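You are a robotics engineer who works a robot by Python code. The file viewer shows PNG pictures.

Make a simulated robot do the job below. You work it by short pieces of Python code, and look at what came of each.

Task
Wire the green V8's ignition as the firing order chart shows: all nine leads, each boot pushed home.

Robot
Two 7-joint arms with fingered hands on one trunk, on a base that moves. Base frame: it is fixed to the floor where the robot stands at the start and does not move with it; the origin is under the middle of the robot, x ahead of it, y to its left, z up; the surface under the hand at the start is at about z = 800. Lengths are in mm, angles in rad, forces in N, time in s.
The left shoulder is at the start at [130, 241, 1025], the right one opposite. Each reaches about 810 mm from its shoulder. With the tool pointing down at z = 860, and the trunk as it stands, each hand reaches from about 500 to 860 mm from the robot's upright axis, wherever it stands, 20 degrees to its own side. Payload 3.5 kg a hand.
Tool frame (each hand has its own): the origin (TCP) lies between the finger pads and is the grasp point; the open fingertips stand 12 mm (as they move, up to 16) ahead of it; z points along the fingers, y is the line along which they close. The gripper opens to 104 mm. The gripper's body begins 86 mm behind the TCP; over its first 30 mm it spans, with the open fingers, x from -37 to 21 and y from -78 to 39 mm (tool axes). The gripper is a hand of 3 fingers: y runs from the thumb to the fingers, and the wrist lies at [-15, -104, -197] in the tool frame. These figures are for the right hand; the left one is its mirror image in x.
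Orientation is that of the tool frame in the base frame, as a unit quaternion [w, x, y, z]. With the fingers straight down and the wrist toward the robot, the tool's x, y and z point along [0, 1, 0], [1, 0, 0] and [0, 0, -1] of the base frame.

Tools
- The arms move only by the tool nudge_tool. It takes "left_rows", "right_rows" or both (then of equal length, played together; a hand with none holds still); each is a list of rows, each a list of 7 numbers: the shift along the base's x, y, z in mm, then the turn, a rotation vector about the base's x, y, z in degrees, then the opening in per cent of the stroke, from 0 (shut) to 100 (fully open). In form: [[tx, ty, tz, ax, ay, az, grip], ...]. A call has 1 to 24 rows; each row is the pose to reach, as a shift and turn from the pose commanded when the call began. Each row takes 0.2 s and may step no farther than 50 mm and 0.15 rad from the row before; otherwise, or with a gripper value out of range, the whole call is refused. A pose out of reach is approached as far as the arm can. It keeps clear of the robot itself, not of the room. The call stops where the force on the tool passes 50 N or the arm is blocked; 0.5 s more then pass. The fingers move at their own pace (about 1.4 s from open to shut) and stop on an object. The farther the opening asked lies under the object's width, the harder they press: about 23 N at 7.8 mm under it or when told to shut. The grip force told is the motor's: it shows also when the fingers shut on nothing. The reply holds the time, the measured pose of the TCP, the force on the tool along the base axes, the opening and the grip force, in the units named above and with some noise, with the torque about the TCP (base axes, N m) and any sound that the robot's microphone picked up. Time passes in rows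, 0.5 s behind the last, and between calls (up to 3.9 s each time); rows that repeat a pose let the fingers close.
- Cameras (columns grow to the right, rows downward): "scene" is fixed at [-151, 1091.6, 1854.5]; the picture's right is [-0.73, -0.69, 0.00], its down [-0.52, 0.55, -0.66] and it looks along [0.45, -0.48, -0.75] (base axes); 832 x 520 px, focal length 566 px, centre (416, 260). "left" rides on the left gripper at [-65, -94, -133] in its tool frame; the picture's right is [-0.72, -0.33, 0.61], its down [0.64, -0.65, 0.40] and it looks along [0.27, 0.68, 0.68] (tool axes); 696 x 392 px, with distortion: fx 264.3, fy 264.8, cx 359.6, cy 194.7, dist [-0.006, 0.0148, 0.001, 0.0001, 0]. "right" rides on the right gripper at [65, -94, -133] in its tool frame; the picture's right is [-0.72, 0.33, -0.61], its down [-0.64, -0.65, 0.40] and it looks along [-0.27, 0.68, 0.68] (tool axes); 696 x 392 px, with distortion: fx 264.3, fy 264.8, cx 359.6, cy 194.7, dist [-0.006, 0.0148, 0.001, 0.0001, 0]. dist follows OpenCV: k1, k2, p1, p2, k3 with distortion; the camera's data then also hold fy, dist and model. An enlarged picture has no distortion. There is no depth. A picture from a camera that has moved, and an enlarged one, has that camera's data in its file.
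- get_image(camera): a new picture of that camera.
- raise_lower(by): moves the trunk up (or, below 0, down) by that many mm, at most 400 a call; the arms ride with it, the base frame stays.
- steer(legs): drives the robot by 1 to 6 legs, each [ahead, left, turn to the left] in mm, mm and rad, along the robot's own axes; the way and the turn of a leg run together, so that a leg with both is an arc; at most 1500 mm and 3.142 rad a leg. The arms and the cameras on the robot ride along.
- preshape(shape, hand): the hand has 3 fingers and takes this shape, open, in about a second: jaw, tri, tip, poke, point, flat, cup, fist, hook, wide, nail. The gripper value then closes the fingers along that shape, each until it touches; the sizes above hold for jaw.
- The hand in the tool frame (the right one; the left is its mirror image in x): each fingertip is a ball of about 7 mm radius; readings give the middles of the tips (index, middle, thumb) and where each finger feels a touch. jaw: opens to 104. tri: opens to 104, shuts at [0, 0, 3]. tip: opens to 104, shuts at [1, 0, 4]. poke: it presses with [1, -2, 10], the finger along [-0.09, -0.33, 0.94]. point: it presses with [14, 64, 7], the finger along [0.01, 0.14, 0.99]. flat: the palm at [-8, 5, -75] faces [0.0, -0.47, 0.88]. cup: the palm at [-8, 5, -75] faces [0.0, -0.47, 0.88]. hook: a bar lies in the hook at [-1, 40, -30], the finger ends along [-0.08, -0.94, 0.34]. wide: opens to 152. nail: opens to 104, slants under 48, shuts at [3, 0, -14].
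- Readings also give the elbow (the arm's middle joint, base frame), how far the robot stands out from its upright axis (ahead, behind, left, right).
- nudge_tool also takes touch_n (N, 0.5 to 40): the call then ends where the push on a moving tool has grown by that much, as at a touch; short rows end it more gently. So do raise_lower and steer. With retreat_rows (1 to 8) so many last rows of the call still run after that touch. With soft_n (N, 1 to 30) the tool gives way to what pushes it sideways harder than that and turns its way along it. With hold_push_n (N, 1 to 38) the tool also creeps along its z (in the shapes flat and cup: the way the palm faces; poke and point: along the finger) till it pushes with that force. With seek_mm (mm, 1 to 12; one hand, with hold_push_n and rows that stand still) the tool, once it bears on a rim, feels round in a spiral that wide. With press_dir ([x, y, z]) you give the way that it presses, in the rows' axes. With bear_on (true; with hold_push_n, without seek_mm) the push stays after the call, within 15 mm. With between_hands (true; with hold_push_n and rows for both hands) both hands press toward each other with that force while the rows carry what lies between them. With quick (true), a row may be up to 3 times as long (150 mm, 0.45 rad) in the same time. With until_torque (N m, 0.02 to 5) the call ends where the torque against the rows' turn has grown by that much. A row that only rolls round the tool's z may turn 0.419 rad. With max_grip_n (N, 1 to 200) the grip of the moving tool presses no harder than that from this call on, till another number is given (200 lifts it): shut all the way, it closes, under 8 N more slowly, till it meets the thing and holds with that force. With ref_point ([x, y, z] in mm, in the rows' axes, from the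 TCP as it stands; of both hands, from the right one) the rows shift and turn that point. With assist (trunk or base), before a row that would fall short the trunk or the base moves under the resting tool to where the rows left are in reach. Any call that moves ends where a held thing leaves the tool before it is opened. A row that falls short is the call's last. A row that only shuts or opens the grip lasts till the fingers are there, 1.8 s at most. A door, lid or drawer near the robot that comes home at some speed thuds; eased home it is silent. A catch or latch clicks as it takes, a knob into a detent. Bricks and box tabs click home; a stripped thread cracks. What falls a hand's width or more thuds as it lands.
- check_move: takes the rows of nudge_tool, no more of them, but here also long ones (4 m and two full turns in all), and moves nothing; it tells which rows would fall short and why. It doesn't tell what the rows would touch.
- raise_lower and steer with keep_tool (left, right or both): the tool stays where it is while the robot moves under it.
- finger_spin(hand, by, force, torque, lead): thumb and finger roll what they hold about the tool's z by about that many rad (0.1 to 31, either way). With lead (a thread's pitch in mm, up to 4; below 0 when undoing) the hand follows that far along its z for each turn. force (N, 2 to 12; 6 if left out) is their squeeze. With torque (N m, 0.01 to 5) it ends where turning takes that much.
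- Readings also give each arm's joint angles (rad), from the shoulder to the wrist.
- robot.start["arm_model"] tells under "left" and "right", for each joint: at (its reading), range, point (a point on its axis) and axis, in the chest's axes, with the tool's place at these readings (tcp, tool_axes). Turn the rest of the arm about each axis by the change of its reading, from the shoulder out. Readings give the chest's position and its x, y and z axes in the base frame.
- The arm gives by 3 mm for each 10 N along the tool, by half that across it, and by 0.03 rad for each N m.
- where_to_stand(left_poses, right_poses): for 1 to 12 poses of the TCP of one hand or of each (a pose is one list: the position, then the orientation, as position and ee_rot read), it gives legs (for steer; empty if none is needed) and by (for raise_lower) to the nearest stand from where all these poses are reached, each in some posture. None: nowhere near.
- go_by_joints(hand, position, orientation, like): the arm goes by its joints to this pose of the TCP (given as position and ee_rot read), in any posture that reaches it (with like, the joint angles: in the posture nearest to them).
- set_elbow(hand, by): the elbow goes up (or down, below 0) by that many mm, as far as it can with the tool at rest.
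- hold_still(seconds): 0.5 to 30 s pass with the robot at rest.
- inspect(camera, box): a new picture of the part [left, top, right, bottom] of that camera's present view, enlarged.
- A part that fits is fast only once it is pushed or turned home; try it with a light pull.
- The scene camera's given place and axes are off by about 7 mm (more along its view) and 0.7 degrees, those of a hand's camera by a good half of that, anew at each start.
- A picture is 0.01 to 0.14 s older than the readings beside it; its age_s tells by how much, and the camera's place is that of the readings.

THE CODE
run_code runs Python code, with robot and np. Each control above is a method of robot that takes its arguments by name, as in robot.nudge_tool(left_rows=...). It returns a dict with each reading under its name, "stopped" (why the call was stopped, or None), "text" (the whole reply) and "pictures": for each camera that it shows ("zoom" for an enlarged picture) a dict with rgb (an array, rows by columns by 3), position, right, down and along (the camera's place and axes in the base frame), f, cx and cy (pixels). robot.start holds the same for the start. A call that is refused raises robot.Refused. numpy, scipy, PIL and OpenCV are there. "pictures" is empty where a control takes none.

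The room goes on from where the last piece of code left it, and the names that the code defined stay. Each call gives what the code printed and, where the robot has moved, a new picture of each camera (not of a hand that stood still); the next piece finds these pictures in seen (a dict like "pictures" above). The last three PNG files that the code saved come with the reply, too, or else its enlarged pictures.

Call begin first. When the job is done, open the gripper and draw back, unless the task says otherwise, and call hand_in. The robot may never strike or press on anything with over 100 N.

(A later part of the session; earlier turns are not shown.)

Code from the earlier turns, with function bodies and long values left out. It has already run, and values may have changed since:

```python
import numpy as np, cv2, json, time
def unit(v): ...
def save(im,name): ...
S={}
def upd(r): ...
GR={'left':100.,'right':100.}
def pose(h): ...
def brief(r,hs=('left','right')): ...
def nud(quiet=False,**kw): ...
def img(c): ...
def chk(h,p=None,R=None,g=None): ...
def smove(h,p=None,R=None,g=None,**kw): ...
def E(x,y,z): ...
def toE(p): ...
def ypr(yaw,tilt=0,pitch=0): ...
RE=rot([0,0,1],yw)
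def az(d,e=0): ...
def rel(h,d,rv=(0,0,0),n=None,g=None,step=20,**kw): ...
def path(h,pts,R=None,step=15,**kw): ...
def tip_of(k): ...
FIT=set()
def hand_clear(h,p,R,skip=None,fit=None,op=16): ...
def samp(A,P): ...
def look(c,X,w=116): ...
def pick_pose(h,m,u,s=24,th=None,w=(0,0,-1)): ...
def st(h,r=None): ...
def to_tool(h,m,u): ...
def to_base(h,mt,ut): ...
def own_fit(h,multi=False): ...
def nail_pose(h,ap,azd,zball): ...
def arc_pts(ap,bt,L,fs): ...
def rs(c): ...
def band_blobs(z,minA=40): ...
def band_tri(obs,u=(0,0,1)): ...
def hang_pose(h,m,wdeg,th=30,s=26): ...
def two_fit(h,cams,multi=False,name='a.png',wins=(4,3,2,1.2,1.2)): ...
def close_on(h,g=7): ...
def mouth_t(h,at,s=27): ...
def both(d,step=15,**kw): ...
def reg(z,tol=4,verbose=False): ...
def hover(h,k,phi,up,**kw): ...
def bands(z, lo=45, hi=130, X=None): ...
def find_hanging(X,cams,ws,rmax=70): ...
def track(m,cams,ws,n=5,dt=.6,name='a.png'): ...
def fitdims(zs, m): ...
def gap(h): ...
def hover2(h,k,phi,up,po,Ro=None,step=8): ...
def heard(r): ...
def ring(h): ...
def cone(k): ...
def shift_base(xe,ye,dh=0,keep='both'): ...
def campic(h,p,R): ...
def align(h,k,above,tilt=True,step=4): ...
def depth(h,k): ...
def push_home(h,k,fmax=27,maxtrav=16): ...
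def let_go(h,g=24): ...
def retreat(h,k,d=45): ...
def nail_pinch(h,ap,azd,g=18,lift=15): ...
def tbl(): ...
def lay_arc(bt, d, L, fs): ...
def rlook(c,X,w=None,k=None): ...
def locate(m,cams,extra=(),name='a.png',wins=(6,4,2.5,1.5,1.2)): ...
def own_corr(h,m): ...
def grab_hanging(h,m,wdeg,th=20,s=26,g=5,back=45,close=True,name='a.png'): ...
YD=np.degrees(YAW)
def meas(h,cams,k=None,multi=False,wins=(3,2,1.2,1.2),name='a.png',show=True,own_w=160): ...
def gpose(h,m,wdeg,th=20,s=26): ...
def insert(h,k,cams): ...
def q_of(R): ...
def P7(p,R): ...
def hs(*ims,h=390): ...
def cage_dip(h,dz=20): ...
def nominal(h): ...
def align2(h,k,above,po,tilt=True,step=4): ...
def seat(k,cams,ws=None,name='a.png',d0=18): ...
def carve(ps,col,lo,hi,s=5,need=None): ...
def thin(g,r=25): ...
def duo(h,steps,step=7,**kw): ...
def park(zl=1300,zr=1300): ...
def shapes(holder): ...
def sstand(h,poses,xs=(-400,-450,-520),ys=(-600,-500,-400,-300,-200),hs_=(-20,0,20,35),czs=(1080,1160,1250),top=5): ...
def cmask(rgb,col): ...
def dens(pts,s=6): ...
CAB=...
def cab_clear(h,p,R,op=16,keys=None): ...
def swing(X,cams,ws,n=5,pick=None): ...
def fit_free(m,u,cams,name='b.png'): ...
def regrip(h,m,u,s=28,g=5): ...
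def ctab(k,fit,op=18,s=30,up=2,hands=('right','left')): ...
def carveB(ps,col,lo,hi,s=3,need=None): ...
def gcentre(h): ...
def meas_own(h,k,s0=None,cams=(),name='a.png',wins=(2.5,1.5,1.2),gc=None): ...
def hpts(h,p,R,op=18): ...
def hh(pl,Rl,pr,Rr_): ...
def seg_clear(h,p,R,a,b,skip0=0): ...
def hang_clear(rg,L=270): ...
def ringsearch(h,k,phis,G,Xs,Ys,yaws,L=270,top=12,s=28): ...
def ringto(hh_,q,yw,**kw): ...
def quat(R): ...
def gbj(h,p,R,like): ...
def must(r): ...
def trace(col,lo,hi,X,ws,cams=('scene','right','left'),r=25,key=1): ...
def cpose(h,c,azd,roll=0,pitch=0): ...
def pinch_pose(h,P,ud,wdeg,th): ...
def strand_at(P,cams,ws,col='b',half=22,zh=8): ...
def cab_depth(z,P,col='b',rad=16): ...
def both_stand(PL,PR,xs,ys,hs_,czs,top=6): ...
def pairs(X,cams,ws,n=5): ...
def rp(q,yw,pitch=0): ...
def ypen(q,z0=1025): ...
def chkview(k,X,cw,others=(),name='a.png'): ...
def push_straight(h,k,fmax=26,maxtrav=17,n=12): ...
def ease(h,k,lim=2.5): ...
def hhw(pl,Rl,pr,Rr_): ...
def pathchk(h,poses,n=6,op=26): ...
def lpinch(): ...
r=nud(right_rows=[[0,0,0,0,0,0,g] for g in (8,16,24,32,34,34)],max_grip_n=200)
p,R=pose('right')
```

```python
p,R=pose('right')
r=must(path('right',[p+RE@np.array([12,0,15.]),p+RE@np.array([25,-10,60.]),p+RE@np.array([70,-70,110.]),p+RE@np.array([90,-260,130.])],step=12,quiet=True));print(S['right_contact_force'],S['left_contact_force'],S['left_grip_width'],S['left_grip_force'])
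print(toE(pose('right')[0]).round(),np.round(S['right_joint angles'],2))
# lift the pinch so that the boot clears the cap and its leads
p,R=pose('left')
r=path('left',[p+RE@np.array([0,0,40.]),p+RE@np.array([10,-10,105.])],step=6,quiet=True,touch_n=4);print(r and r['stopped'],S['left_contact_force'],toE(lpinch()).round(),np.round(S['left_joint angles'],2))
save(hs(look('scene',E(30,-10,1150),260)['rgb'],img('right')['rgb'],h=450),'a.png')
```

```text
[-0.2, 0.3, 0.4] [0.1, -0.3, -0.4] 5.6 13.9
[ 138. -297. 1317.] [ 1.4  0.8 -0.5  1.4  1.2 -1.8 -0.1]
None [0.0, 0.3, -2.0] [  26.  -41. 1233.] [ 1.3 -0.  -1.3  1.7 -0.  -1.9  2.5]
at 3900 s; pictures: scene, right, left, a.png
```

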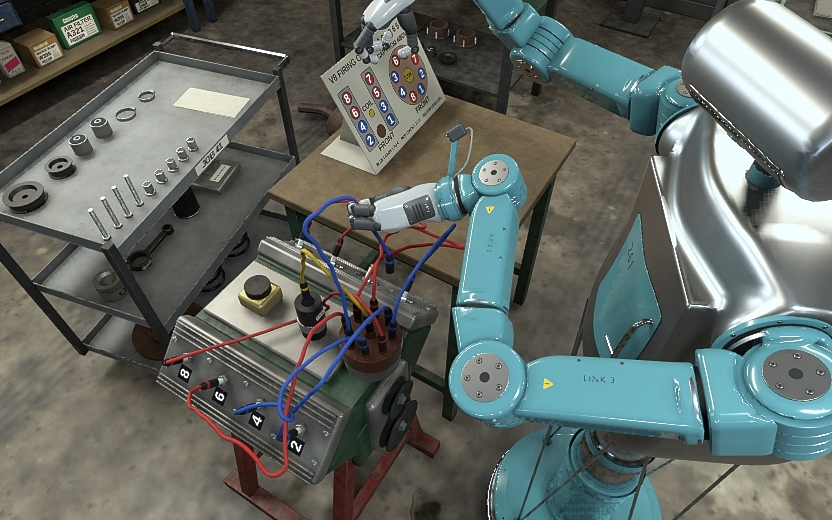

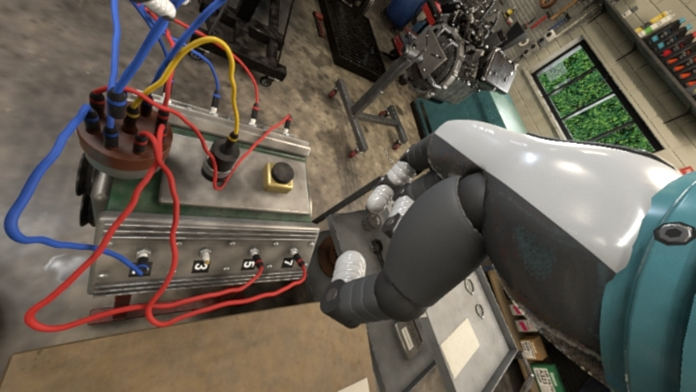

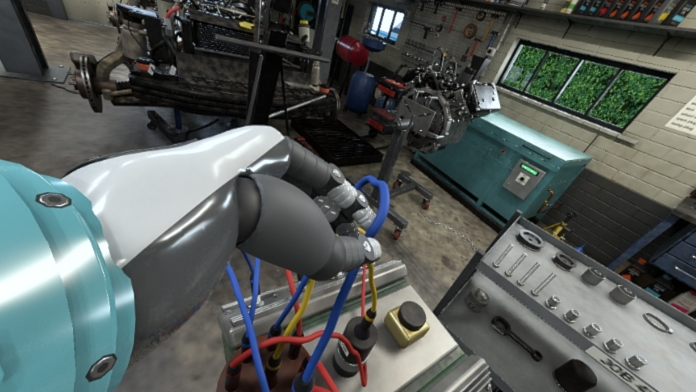

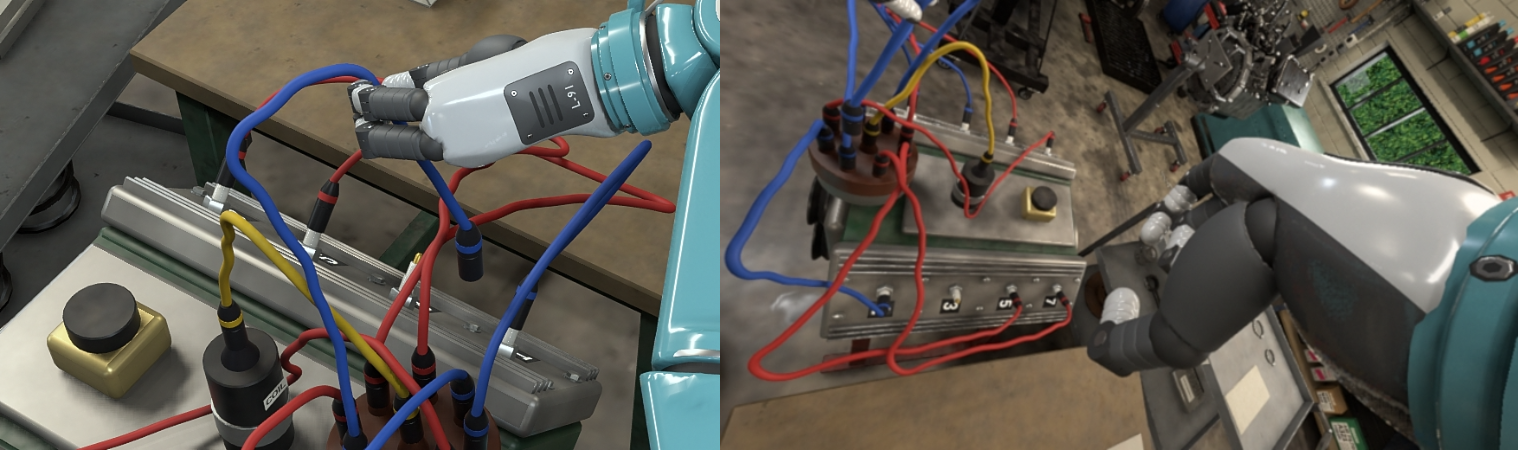

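```python
def pinch_to(q,wl,th=66,**kw):
    p,R=pinch_pose('left',E(*q),np.array([0,0,1.]),YD+wl,th)
    r=smove('left',p,R,**{'step':6,'astep':2,'quiet':True,'touch_n':4,**kw})
    print(q,r and bool(r['stopped']),S['left_contact_force'],S['left_grip_width'],S['left_grip_force'],np.round(S['left_joint angles'],1));return r
must(pinch_to((85,-70,1228),-20))
must(pinch_to((135,-100,1200),-32))
save(hs(look('scene',E(80,-60,1120),280)['rgb'],img('right')['rgb'],h=450),'a.png')
```

```text
(85, -70, 1228) False [-1.3, 0.2, -1.8] 5.0 13.4 [ 1.4 -0.  -1.4  1.5  0.1 -1.5  2.7]
(135, -100, 1200) False [-1.6, 0.3, -2.6] 5.0 13.9 [ 1.4 -0.1 -1.4  1.3  0.1 -1.1  2.6]
at 3907 s; pictures: scene, left, a.png
```

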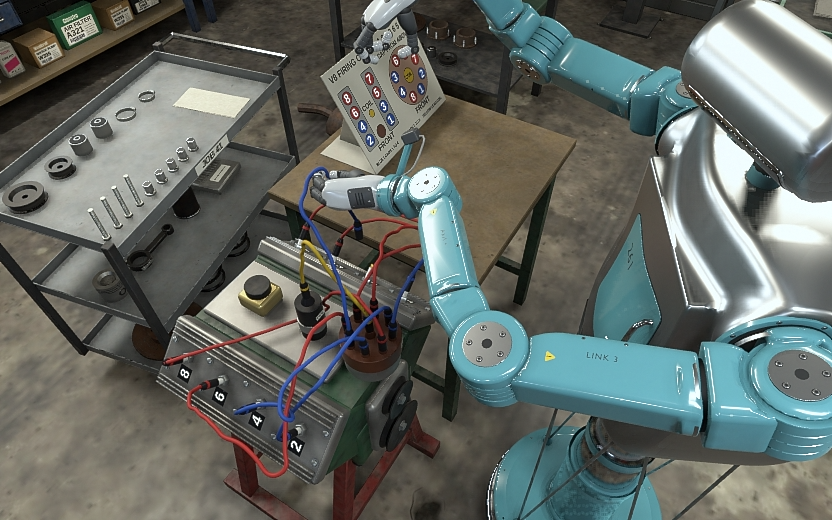

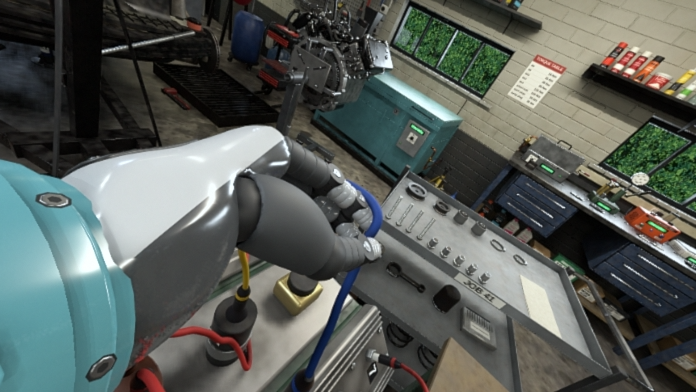

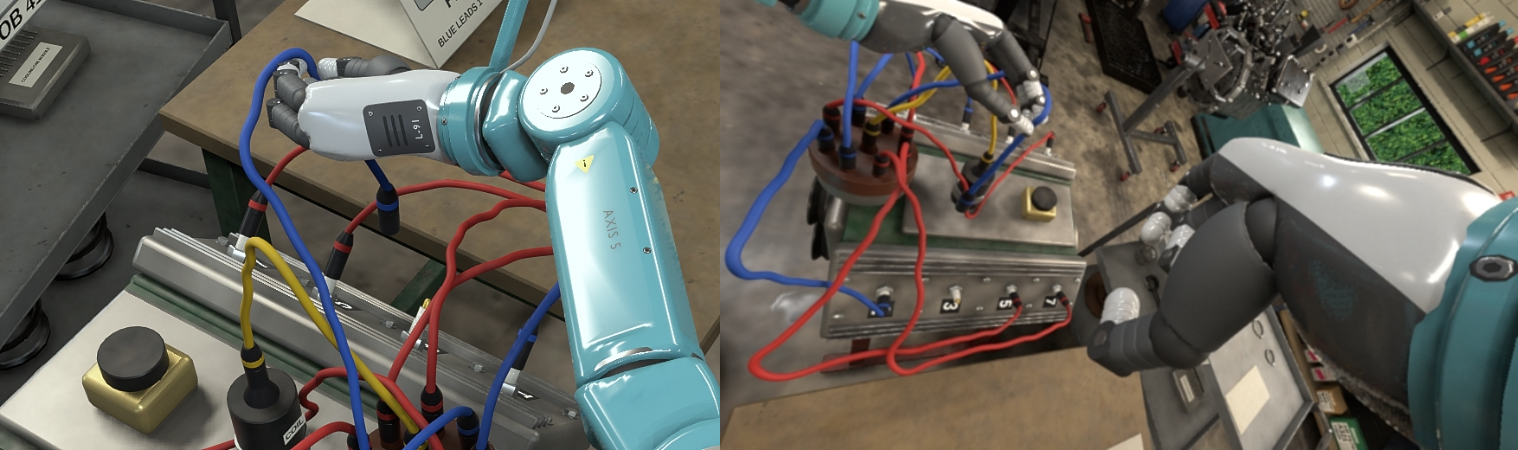

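```python
must(pinch_to((158,-115,1150),-42))
must(pinch_to((172,-128,1105),-52))
print(S['chest position'])
r=shift_base(-465,-200,5,keep='left');print(S['left_contact_force'],toE(lpinch()).round(),toE(pose('right')[0]).round(),S['chest position'])
r=upd(robot.preshape(shape='tri',hand='right'));GR['right']=100
nud(right_rows=[[0,0,0,0,0,0,36]]*4,max_grip_n=200)
print(np.round(S['left_joint angles'],1),np.round(S['right_joint angles'],1),S['left_grip_force'])
save(hs(look('scene',E(110,-90,1050),260)['rgb'],img('right')['rgb'],h=450),'a.png')
```

```text
(158, -115, 1150) False [-1.3, 0.3, -0.7] 5.0 14.7 [ 1.3 -0.1 -1.5  1.   0.1 -0.7  2.6]
(172, -128, 1105) False [-1.2, 0.8, -0.7] 5.0 14.2 [ 1.3 -0.2 -1.6  0.7  0.2 -0.3  2.5]
[-109.8, 434.6, 1330.7]
stop=None | l p=[509.2, 638.7, 1105.3] F=[-2.4, 0.0, -0.9] w=5.0 g=13.6 | r p=[521.2, 247.5, 1315.7] F=[-1.1, -0.2, -0.8] w=35.7 g=0.2
base E [-465.2 -196.5] 5.3
[-2.4, 0.0, -0.9] [ 171. -122. 1104.] [  97. -505. 1316.] [-77.4, 433.2, 1330.5]
stop=None | r p=[521.3, 247.5, 1315.7] F=[0.7, -0.9, -1.1] w=37.0 g=0.0 || right joints allow a turn about the tool's z of: [2.618, -0.873]
[ 1.2  0.4 -1.4  1.5 -0.  -0.8  2.6] [ 1.4  0.8 -0.5  1.4  1.2 -1.8 -0.1] 13.3
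at 3921 s; pictures: scene, right, left, a.png
```

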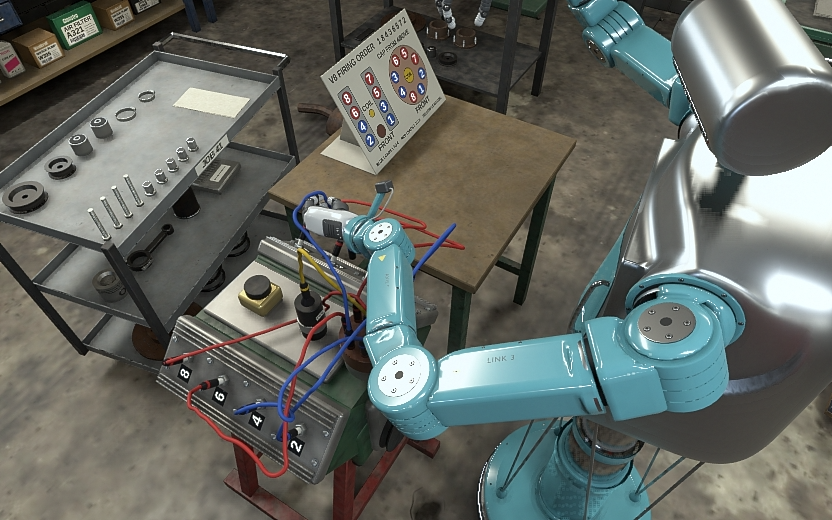

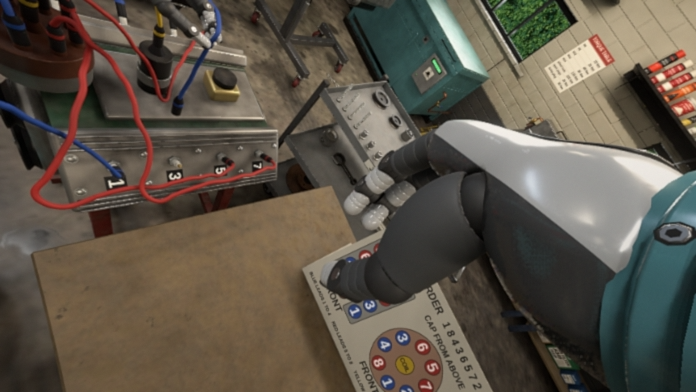

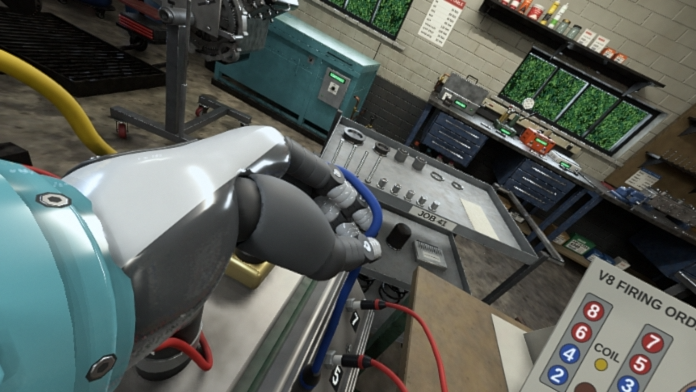

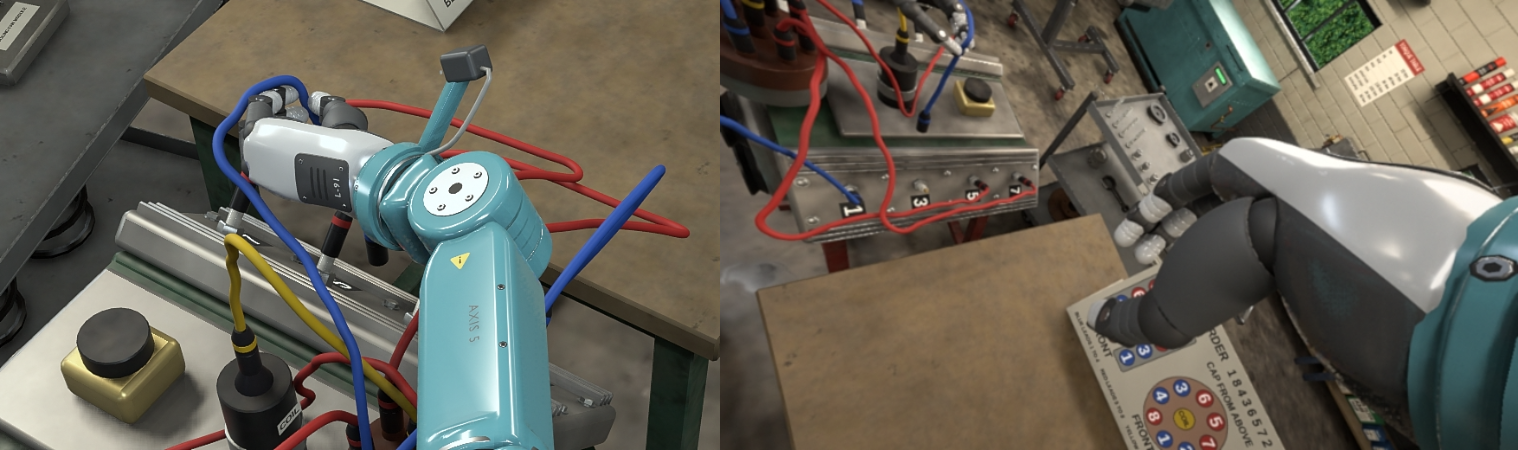

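```python
upd(robot.hold_still(seconds=2))
zs=[look('right',E(135,-130,975),110),look('left',E(135,-130,975),200),look('scene',E(135,-130,975),110)]
bs=[bands(z,X=E(135,-130,975)) for z in zs[:2]];print(bs)
cand=[]
for a in bs[0]:
    for b in bs[1]:
        m,e=band_tri([(zs[0],a),(zs[1],b)]);print(toE(m).round(1),np.round(e,1));cand.append((e[0],m))
save(hs(*[z['rgb'] for z in zs],h=330),'b.png')
```

```text
[[(np.float64(391.4018987341772), np.float64(251.71413502109704))], [(np.float64(641.7247706422019), np.float64(88.3256880733945)), (np.float64(585.4086757990867), np.float64(284.7176560121766))]]
[ 150.4 -170.6 1014.9] [32.8 32.8]
[ 140.6 -171.4  991.3] [12.7 12.7]
at 3923 s; pictures: scene, b.png
```

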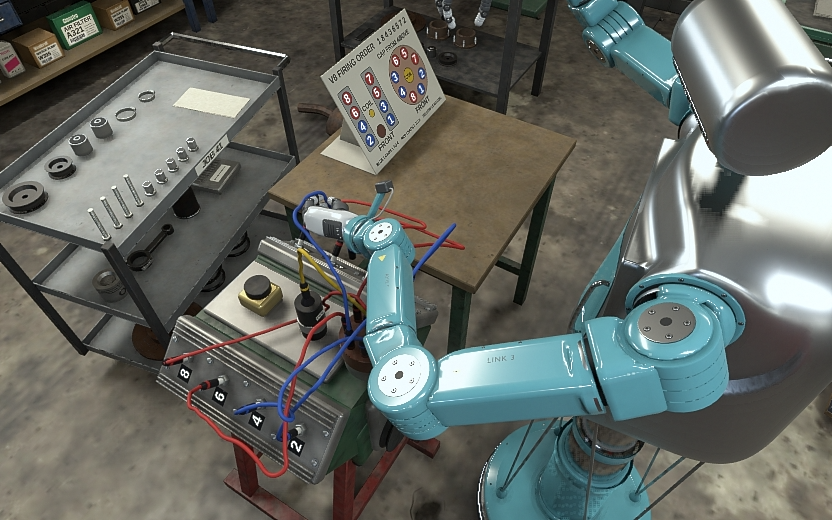

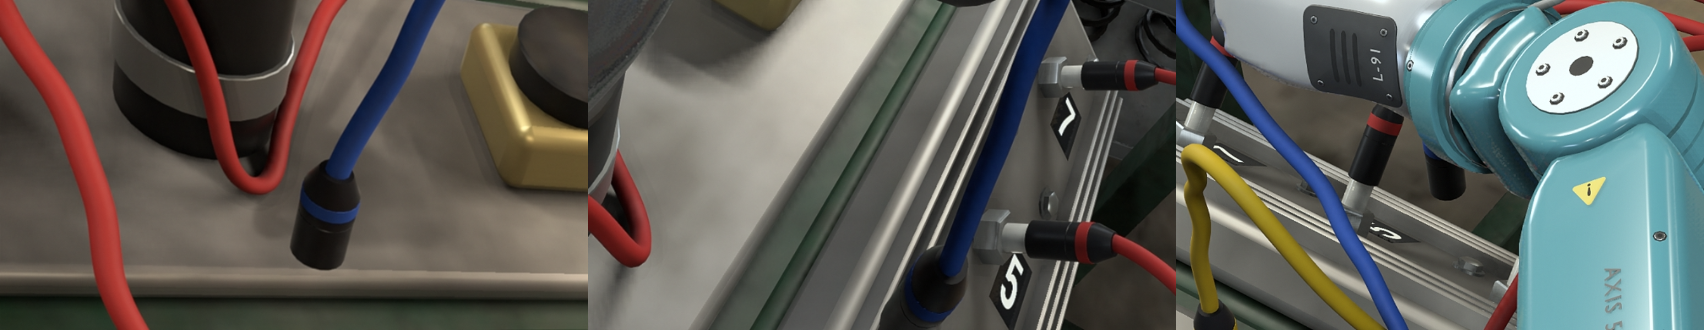

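```python
def ray(z,u,v):
    d=np.array(z['along'])+np.array(z['right'])*(u-z['cx'])/z['f']+np.array(z['down'])*(v-z['cy'])/z['f'];return np.array(z['position'],float),unit(d)
def tri2(*rs):
    A=sum(np.eye(3)-np.outer(d,d) for o,d in rs);b=sum((np.eye(3)-np.outer(d,d))@o for o,d in rs);X=np.linalg.solve(A,b)
    return X,[round(float(np.linalg.norm(np.cross(X-o,d))),1) for o,d in rs]
X,e=tri2(ray(zs[0],317*392/330,252*392/330),ray(zs[2],272*520/330,185*520/330));print(toE(X).round(1),e)
m,zz=locate(X,('right','left','scene'))
for wr_ in (115,125,135):
    pg,R=gpose('right',m,YD+wr_,28,27);print(wr_,hhw(*pose('left'),pg,R),cab_clear('right',pg,R,36,['1','5','7','8','y']),hand_clear('right',pg,R,None,fit=FIT,op=36),chk('right',pg-az(YD+wr_)*90+[0,0,30],R)[1][:150])
```

```text
[ 143.1 -142.8  943.6] [0.5, 0.5]
boot [ 142.8 -142.3  943.9] [-0.0, 0.02, 1.0] [(65, 89), (32, 51), (43, 62)] [None, None, None]
115 (36, [0, -16, 3], [-5, 15, -100]) (38, '7', [0, -39, -52]) (84.1, 'cover-1') every row is in reach
right fingertips at the last pose, as now bent (base frame): [[557.0, 562.0, 1005.0], [566.0, 550.0, 996.0], [520.0, 523.0, 1002
125 (34, [0, -16, 3], [-5, 15, -100]) (44, '7', [0, -39, -52]) (83.4, 'cover-1') right hand would fall short: row 11 (row 11: the arm is stretched; short by 24.0 mm and 0.035 rad; the last pose is in reach with the trunk moved by -
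135 (31, [0, -16, 3], [-5, 15, -100]) (52, '7', [0, -39, -52]) (83.0, 'cover-1') right hand would fall short: row 10, 11, 12 (row 10: the arm is stretched; short by 8.0 mm and 0.017 rad; the last pose is in reach with the trunk mov
at 3923 s; pictures: scene, a.png
```

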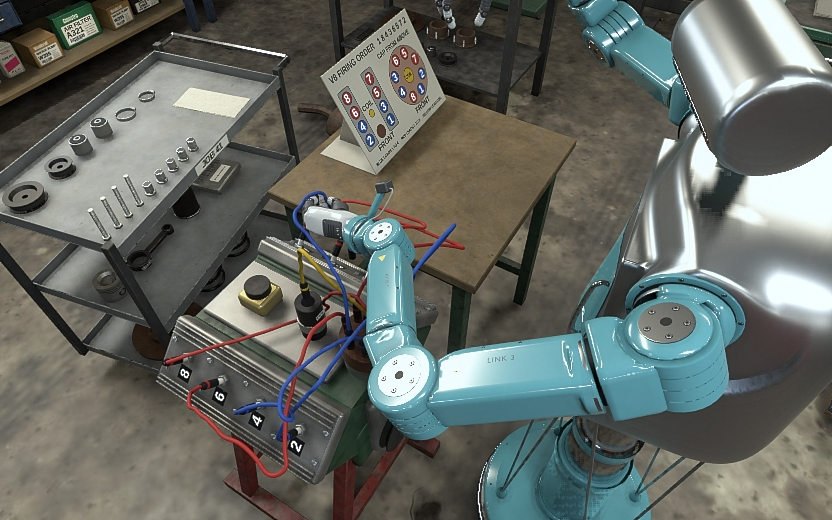

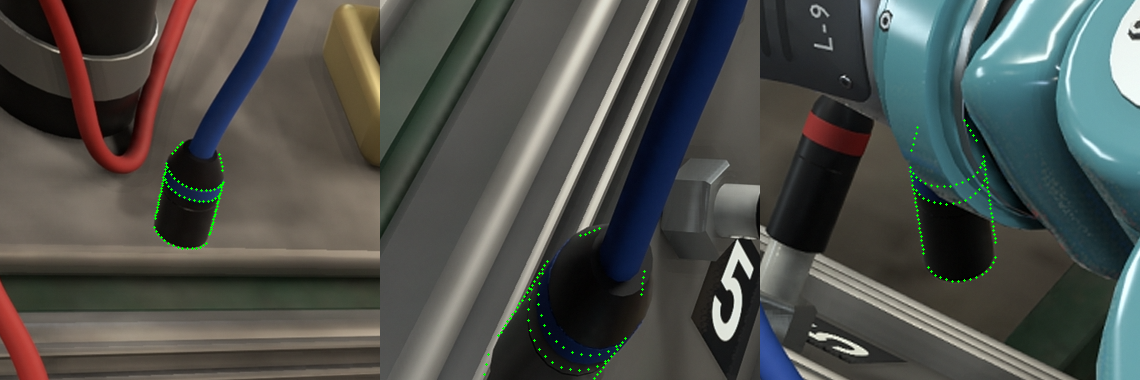

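```python
r=upd(robot.raise_lower(by=-90,keep_tool='left'));brief(r);print(toE(lpinch()).round(),S['chest position'],toE(pose('right')[0]).round(),S['left_contact_force'])
Wd=YD+112
pg,R=gpose('right',m,Wd,25,27);pre=pg-az(Wd)*80+[0,0,30];mid=pre-az(Wd)*60+[0,0,90]
CAB.pop('3n',None)
pathchk('right',[pose('right'),(mid,R),(pre,R),(pg,R)],op=36)
must(smove('right',mid,R,g=36,step=25,astep=5,quiet=True))
must(smove('right',pre,R,step=12,quiet=True,touch_n=4));print(np.round(S['right_joint angles'],2),np.round(S['left_joint angles'],2))
upd(robot.hold_still(seconds=1.5))
m,zz=locate(m,('right','left','scene'))
```

```text
stop=None | l p=[510.1, 639.0, 1107.1] F=[-1.5, 0.5, 0.1] w=5.0 g=14.4 | r p=[519.9, 246.6, 1227.2] F=[-0.1, -0.3, -0.3] w=36.8 g=0.0
[ 172. -122. 1106.] [-58.3, 438.6, 1242.1] [  96. -506. 1227.] [-1.5, 0.5, 0.1]
[(355, (325, '7')), (311, (278, '7')), (259, (233, '7')), (209, (193, '7')), (162, (159, '7')), (122, (131, '7'))]
[(122, (131, '7')), (113, (114, '7')), (106, (99, '7')), (101, (86, '7')), (96, (76, '7')), (92, (65, '7'))]
[(92, (65, '7')), (80, (57, '7')), (67, (52, '7')), (54, (45, '7')), (42, (39, '7')), (32, (36, '7'))]
[ 1.1  0.3 -0.7  1.2  1.  -1.2  0.3] [ 1.4  0.5 -1.4  1.7  0.2 -1.   2.5]
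boot [ 143.3 -142.3  944.1] [0.0, 0.01, 1.0] [(79, 90), (36, 54), (42, 59)] [None, None, None]
at 3934 s; pictures: scene, right, a.png
```

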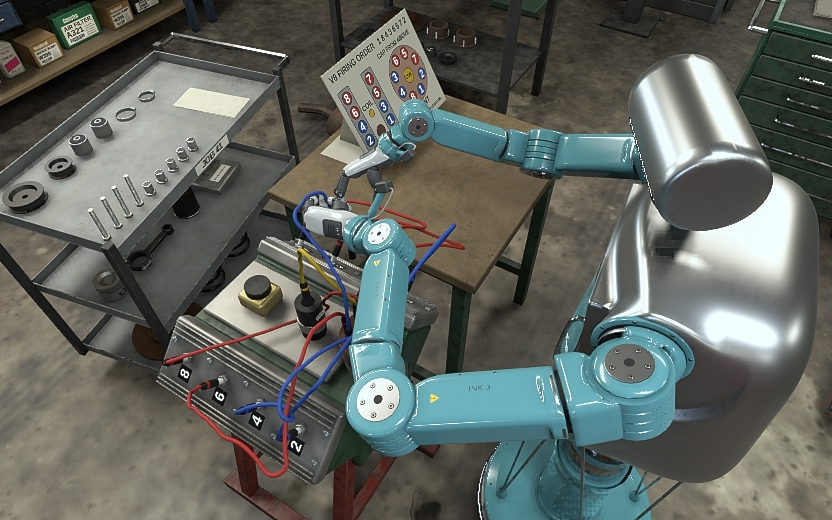

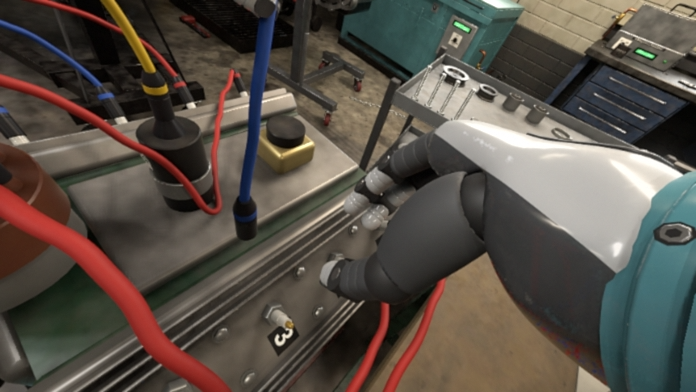

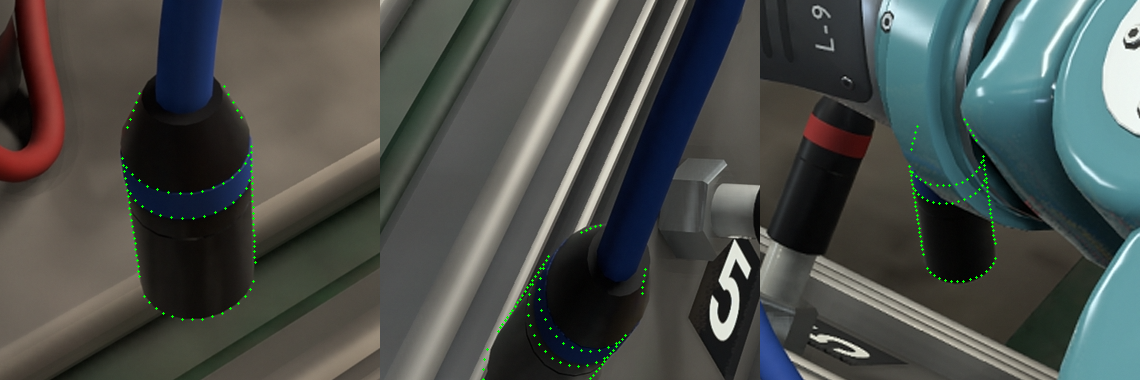

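```python
r=grab_hanging('right',m,Wd,25,25,back=35)
print(S['left_contact_force'],S['right_contact_force'],hhw(*pose('left'),*pose('right')))
```

```text
own view [-0.8 -1.  -0.9] [(60, 75)]
stop=None | r p=[486.2, 610.2, 972.2] F=[0.3, -0.1, -0.4] w=36.8 g=0.0 || right joints allow a turn about the tool's z of: [1.396, -1.047]
stop=None | r p=[486.3, 610.0, 972.1] F=[0.1, 0.0, 0.0] w=11.6 g=20.0 || right joints allow a turn about the tool's z of: [1.396, -1.047]
 tips [[8.6, 8.8, 2.6], [-8.5, 13.9, 2.7], [1.2, -8.7, 1.3]] touch [[4.7, 6.9, 2.5], [-5.9, 10.0, 3.5], [-0.1, -5.1, 2.1]]
[-0.6, 0.3, -1.5] [0.1, 0.0, 0.0] (33, [0, -16, 3], [-5, 15, -100])
at 3942 s; pictures: scene, right, a.png
```

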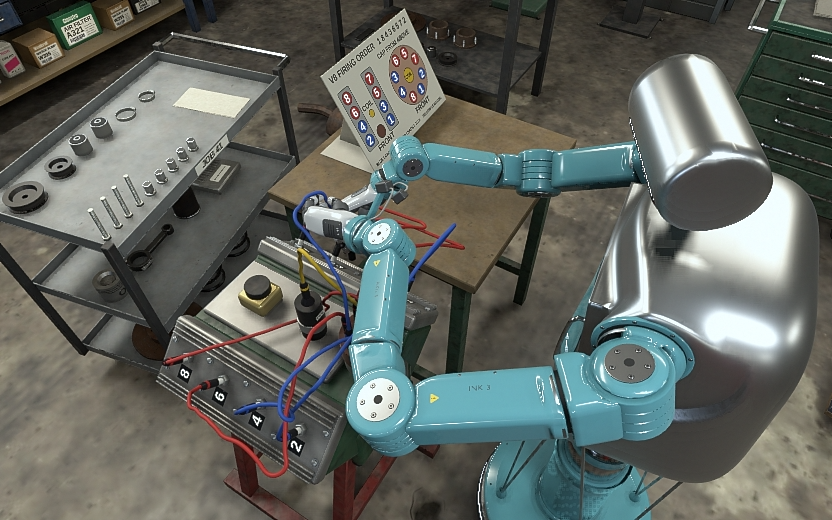

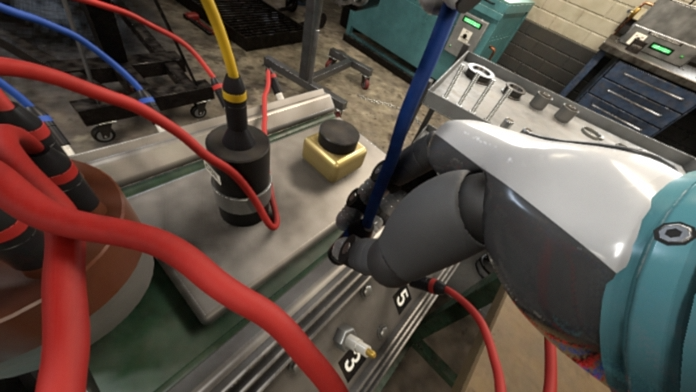

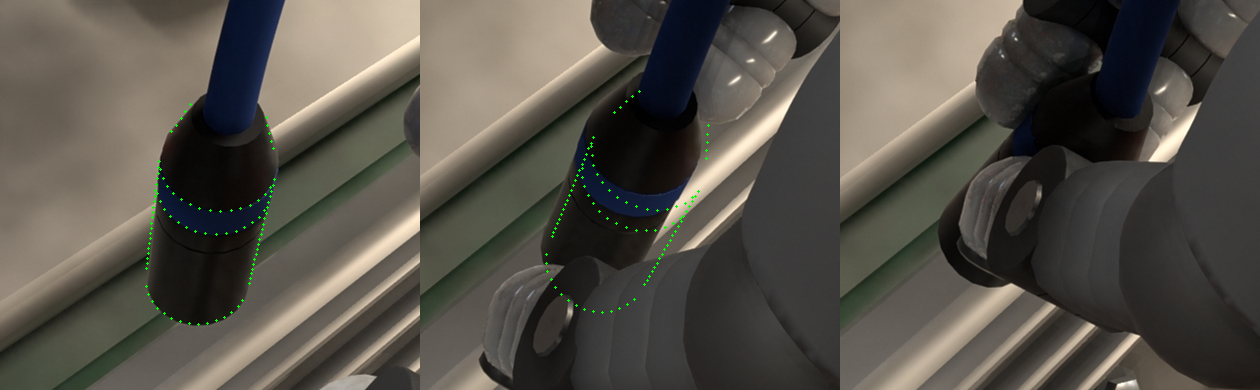

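```python
let_go('right',30)
rel('right',-az(Wd)*2.2+np.array([0,0,.5]),n=2,quiet=True);upd(robot.hold_still(seconds=1.5))
r=close_on('right',5)
zs=meas('right',('right','left','scene'),multi=True)
```

```text
stop=None | r p=[487.5, 610.5, 973.1] F=[-0.1, 0.6, 0.1] w=13.8 g=23.5 || right joints allow a turn about the tool's z of: [1.396, -1.047]
 tips [[9.0, 14.0, 3.1], [-8.3, 12.7, 3.1], [-0.1, -9.1, 0.6]] touch [[5.5, 11.2, 2.0], [-6.5, 8.8, 6.4], [0.8, -4.8, 2.0]]
 in hand: mouth [-7.6  1.6 29.5] s26 [-0.3  2.4  4.6] a [-0.28, -0.03, 0.96] [(38, 49), (33, 37), (42, 53)] [None, None, None] w 13.8 g 23.5
at 3949 s; pictures: scene, a.png
```

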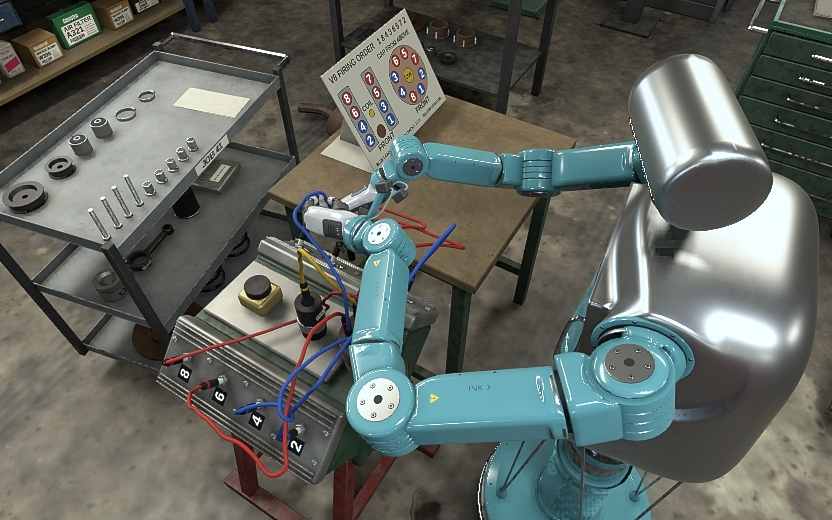

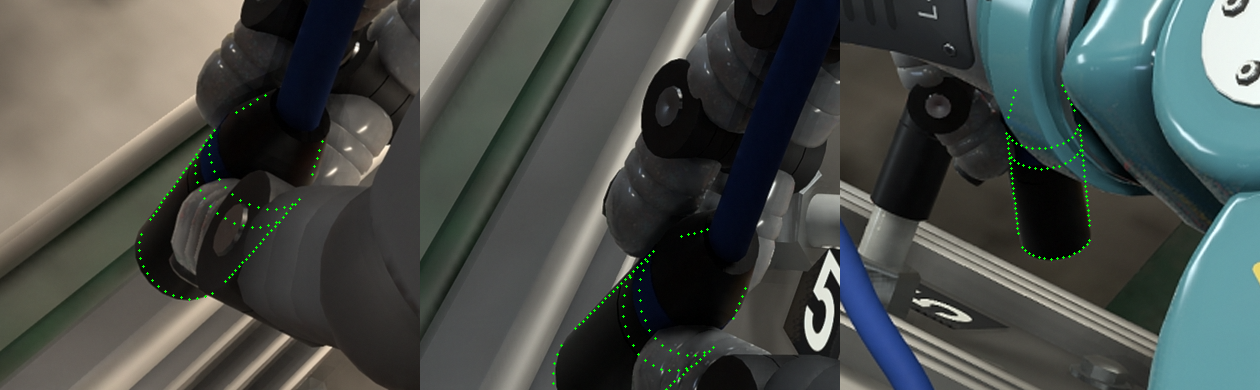

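```python
r=nud(left_rows=[[0,0,0,0,0,0,g] for g in (8,14,20,24,24)],max_grip_n=200);print(S['right_contact_force'],S['right_grip_width'])
p,R=pose('left');zt=R[:,2];print((zt@RE).round(2))
pts=[p-zt*35+RE@np.array([-8,-4,0.]),p-zt*70+RE@np.array([-25,-10,5.])]
for q in pts: print(hhw(q,R,*pose('right')),cab_clear('left',q,R,24))
r=path('left',pts,step=5,quiet=True,touch_n=5);print(r and r['stopped'],S['left_contact_force'],S['right_contact_force'],S['right_grip_width'],S['right_grip_force'])
save(hs(look('scene',E(110,-90,1080),260)['rgb'],img('left')['rgb'],h=450),'a.png')
```

```text
stop=None | l p=[509.9, 639.5, 1105.9] F=[-2.1, -0.3, -1.9] w=24.7 g=0.1 || left joints allow a turn about the tool's z of: [1.047, -2.443]
[0.3, 0.5, 2.7] 13.2
[ 0.6 -0.7 -0.4]
(57, [0, -27, -19], [65, -94, -140]) (8, 'y', [5, 15, -100])
(60, [0, -16, 2], [65, -94, -140]) (6, 'y', [5, 15, -100])
None [0.9, -2.0, -4.1] [-1.8, 1.9, 3.7] 14.0 22.9
at 3955 s; pictures: scene, left, a.png
```

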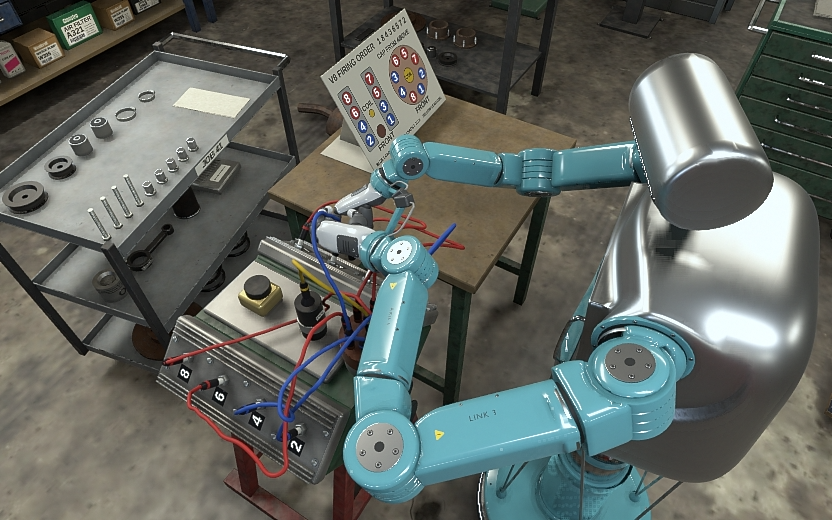

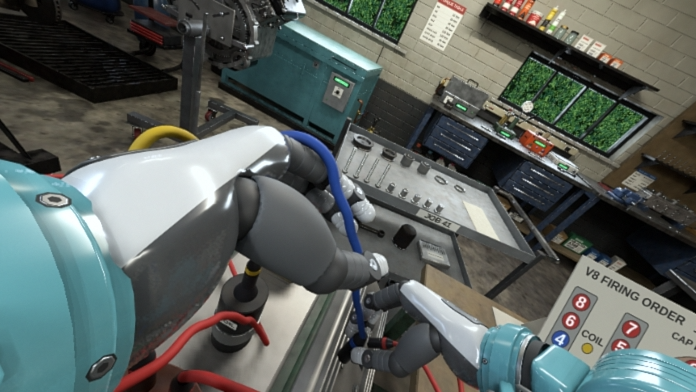

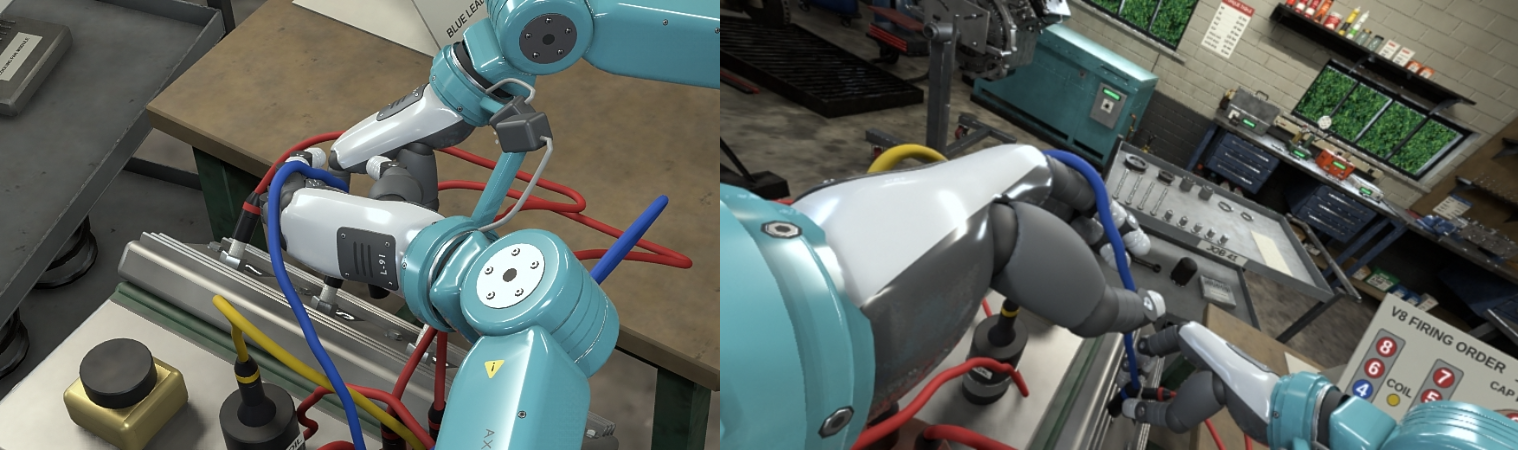

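```python
p,R=pose('left');print(toE(p).round())
pts=[p+RE@np.array([-4,-6,-38.]),p+RE@np.array([-45,-12,-42.])]
for q in pts: print(hhw(q,R,*pose('right')),[(k,cab_clear('left',q,R,24,[k])[0]) for k in '12578y'],hand_clear('left',q,R,None,fit=FIT,op=24))
r=path('left',pts[:1],step=4,quiet=True);print(r and r['stopped'],S['left_contact_force'],S['right_contact_force'],S['right_grip_width'],S['right_grip_force'])
save(hs(look('scene',E(110,-90,1080),200)['rgb'],look('left',pose('left')[0],400)['rgb'],h=450),'a.png')
```

```text
[ 107.  -82. 1139.]
(54, [0, -27, -19], [65, -94, -140]) [('1', 54), ('2', 50), ('5', 62), ('7', 50), ('8', 64), ('y', 0)] (92.4, 'coil')
(44, [0, -16, 2], [65, -94, -140]) [('1', 49), ('2', 58), ('5', 45), ('7', 34), ('8', 52), ('y', 17)] (93.3, 'c5')
None [-0.4, 0.0, 0.4] [-0.1, 0.0, 0.5] 13.9 23.3
at 3958 s; pictures: scene, left, a.png
```

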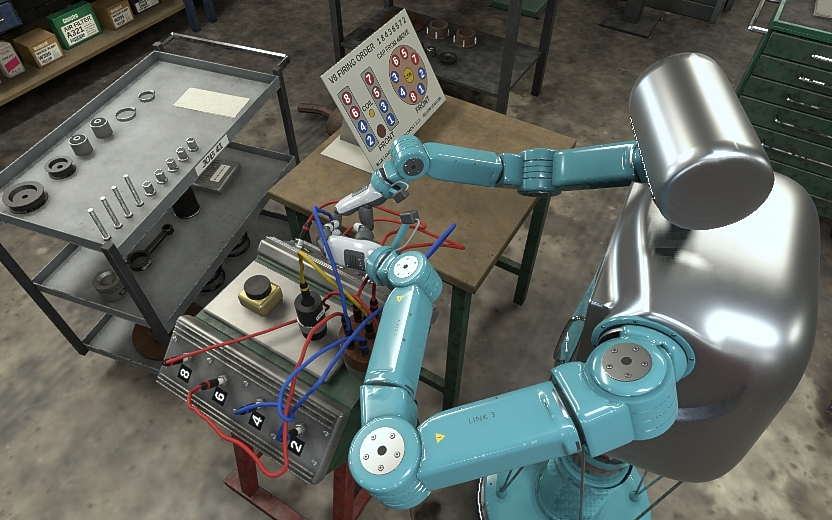

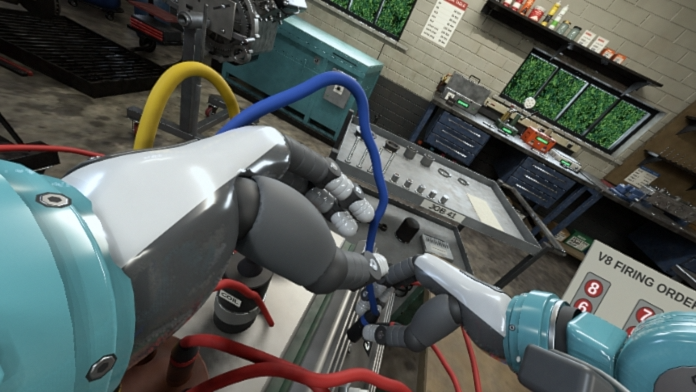

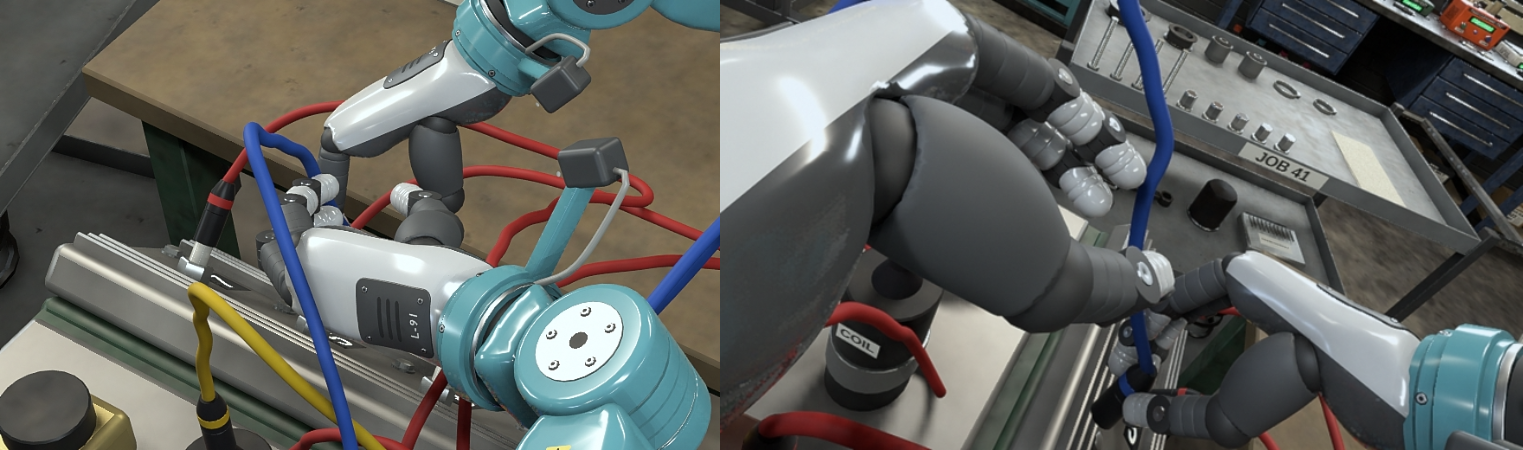

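```python
p,R=pose('left')
pts=[p+RE@np.array([-45,-8,0.]),p+RE@np.array([-85,-5,25.]),p+RE@np.array([-105,10,110.])]
for q in pts: print(hhw(q,R,*pose('right')),[(k,cab_clear('left',q,R,24,[k])[0]) for k in '12578y'])
r=must(path('left',pts,step=7,quiet=True,touch_n=4));print(S['left_contact_force'],S['right_contact_force'])
def camview(h,p,R,X):
    c=p+R@np.array([-65 if h=='left' else 65,-94,-133]);al=R@np.array([.27 if h=='left' else -.27,.68,.68]);rt=R@(np.array([-.72,-.33,.61]) if h=='left' else np.array([-.72,.33,-.61]));dn=R@np.array([.64 if h=='left' else -.64,-.65,.4])
    d=X-c;return toE(c).round().tolist(),(round(360+264*(d@rt)/(d@al)),round(195+264*(d@dn)/(d@al))),round(np.linalg.norm(d))
for q in ((60,20,1250),(120,0,1250),(160,-20,1250)):
    for yw in (-30,-45,-60): print(q,yw,camview('left',E(*q),ypr(yw),tip_of('p3')),chk('left',E(*q),ypr(yw))[0])
```

```text
(41, [0, -16, 2], [65, -94, -140]) [('1', 49), ('2', 66), ('5', 48), ('7', 38), ('8', 56), ('y', 23)]
(54, [0, -16, 2], [70, -100, -150]) [('1', 53), ('2', 84), ('5', 64), ('7', 54), ('8', 74), ('y', 46)]
(98, [0, -16, 2], [70, -100, -150]) [('1', 132), ('2', 152), ('5', 152), ('7', 142), ('8', 154), ('y', 87)]
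[0.3, -0.4, -0.8] [-0.5, 0.2, 0.0]
(60, 20, 1250) -30 ([-54.0, 11.0, 1383.0], (509, 180), 613) True
(60, 20, 1250) -45 ([-52.0, 41.0, 1383.0], (475, 187), 624) True
(60, 20, 1250) -60 ([-43.0, 69.0, 1383.0], (447, 199), 633) True
(120, 0, 1250) -30 ([6.0, -9.0, 1383.0], (539, 196), 589) True
(120, 0, 1250) -45 ([8.0, 21.0, 1383.0], (505, 195), 600) True
(120, 0, 1250) -60 ([17.0, 49.0, 1383.0], (476, 201), 609) True
(160, -20, 1250) -30 ([46.0, -29.0, 1383.0], (561, 212), 574) True
(160, -20, 1250) -45 ([48.0, 1.0, 1383.0], (528, 205), 584) True
(160, -20, 1250) -60 ([57.0, 29.0, 1383.0], (498, 206), 594) False
at 3966 s; pictures: scene, left
```

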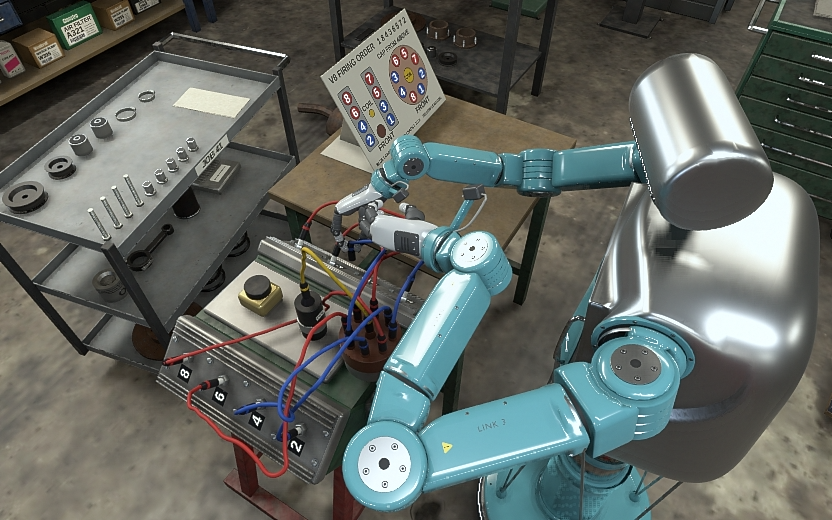

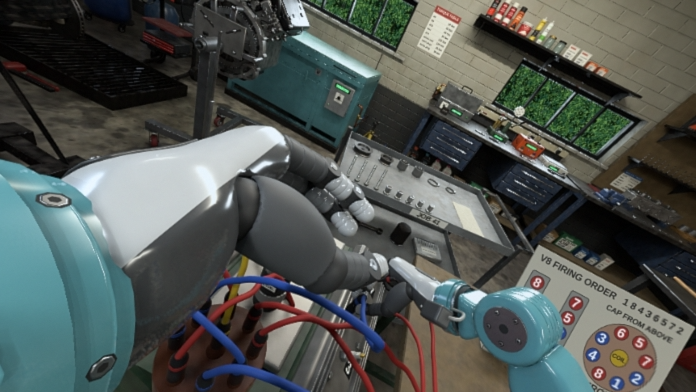

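```python
must(smove('left',E(130,-30,1225),ypr(-40),g=24,step=15,astep=4,quiet=True));print(hhw(*pose('left'),*pose('right')),np.round(S['left_joint angles'],1))
zs=meas('right',('right','left','scene'),'p3',multi=True)
ps=trace('b',(-10,-260,940),(200,60,1200),(90,-100,1030),(260,560,300),r=22,key=1)
save(hs(ps[0]['rgb'],ps[2]['rgb'],h=450),'b.png')
```

```text
(148, [-6, 16, 4], [70, -100, -150]) [ 1.9  0.4 -1.3  1.1  1.7 -1.3 -0.1]
 in hand: mouth [-6.1  3.9 37.9] s26 [-1.2  5.  12.4] a [-0.19, -0.04, 0.98] [(31, 50), (47, 62), (1, 1)] [None, None, None] w 11.9 g 19.8
 to p3 : above tip 7.1 lateral(E) [-1.7 82.8 82.8] tilt 33.5
[[91, -140, 1023, 34], [112, -141, 1008, 35], [128, -142, 997, 18], [71, -142, 1035, 41], [49, -145, 1048, 38]]
at 3972 s; pictures: scene, left, a.png, b.png
```

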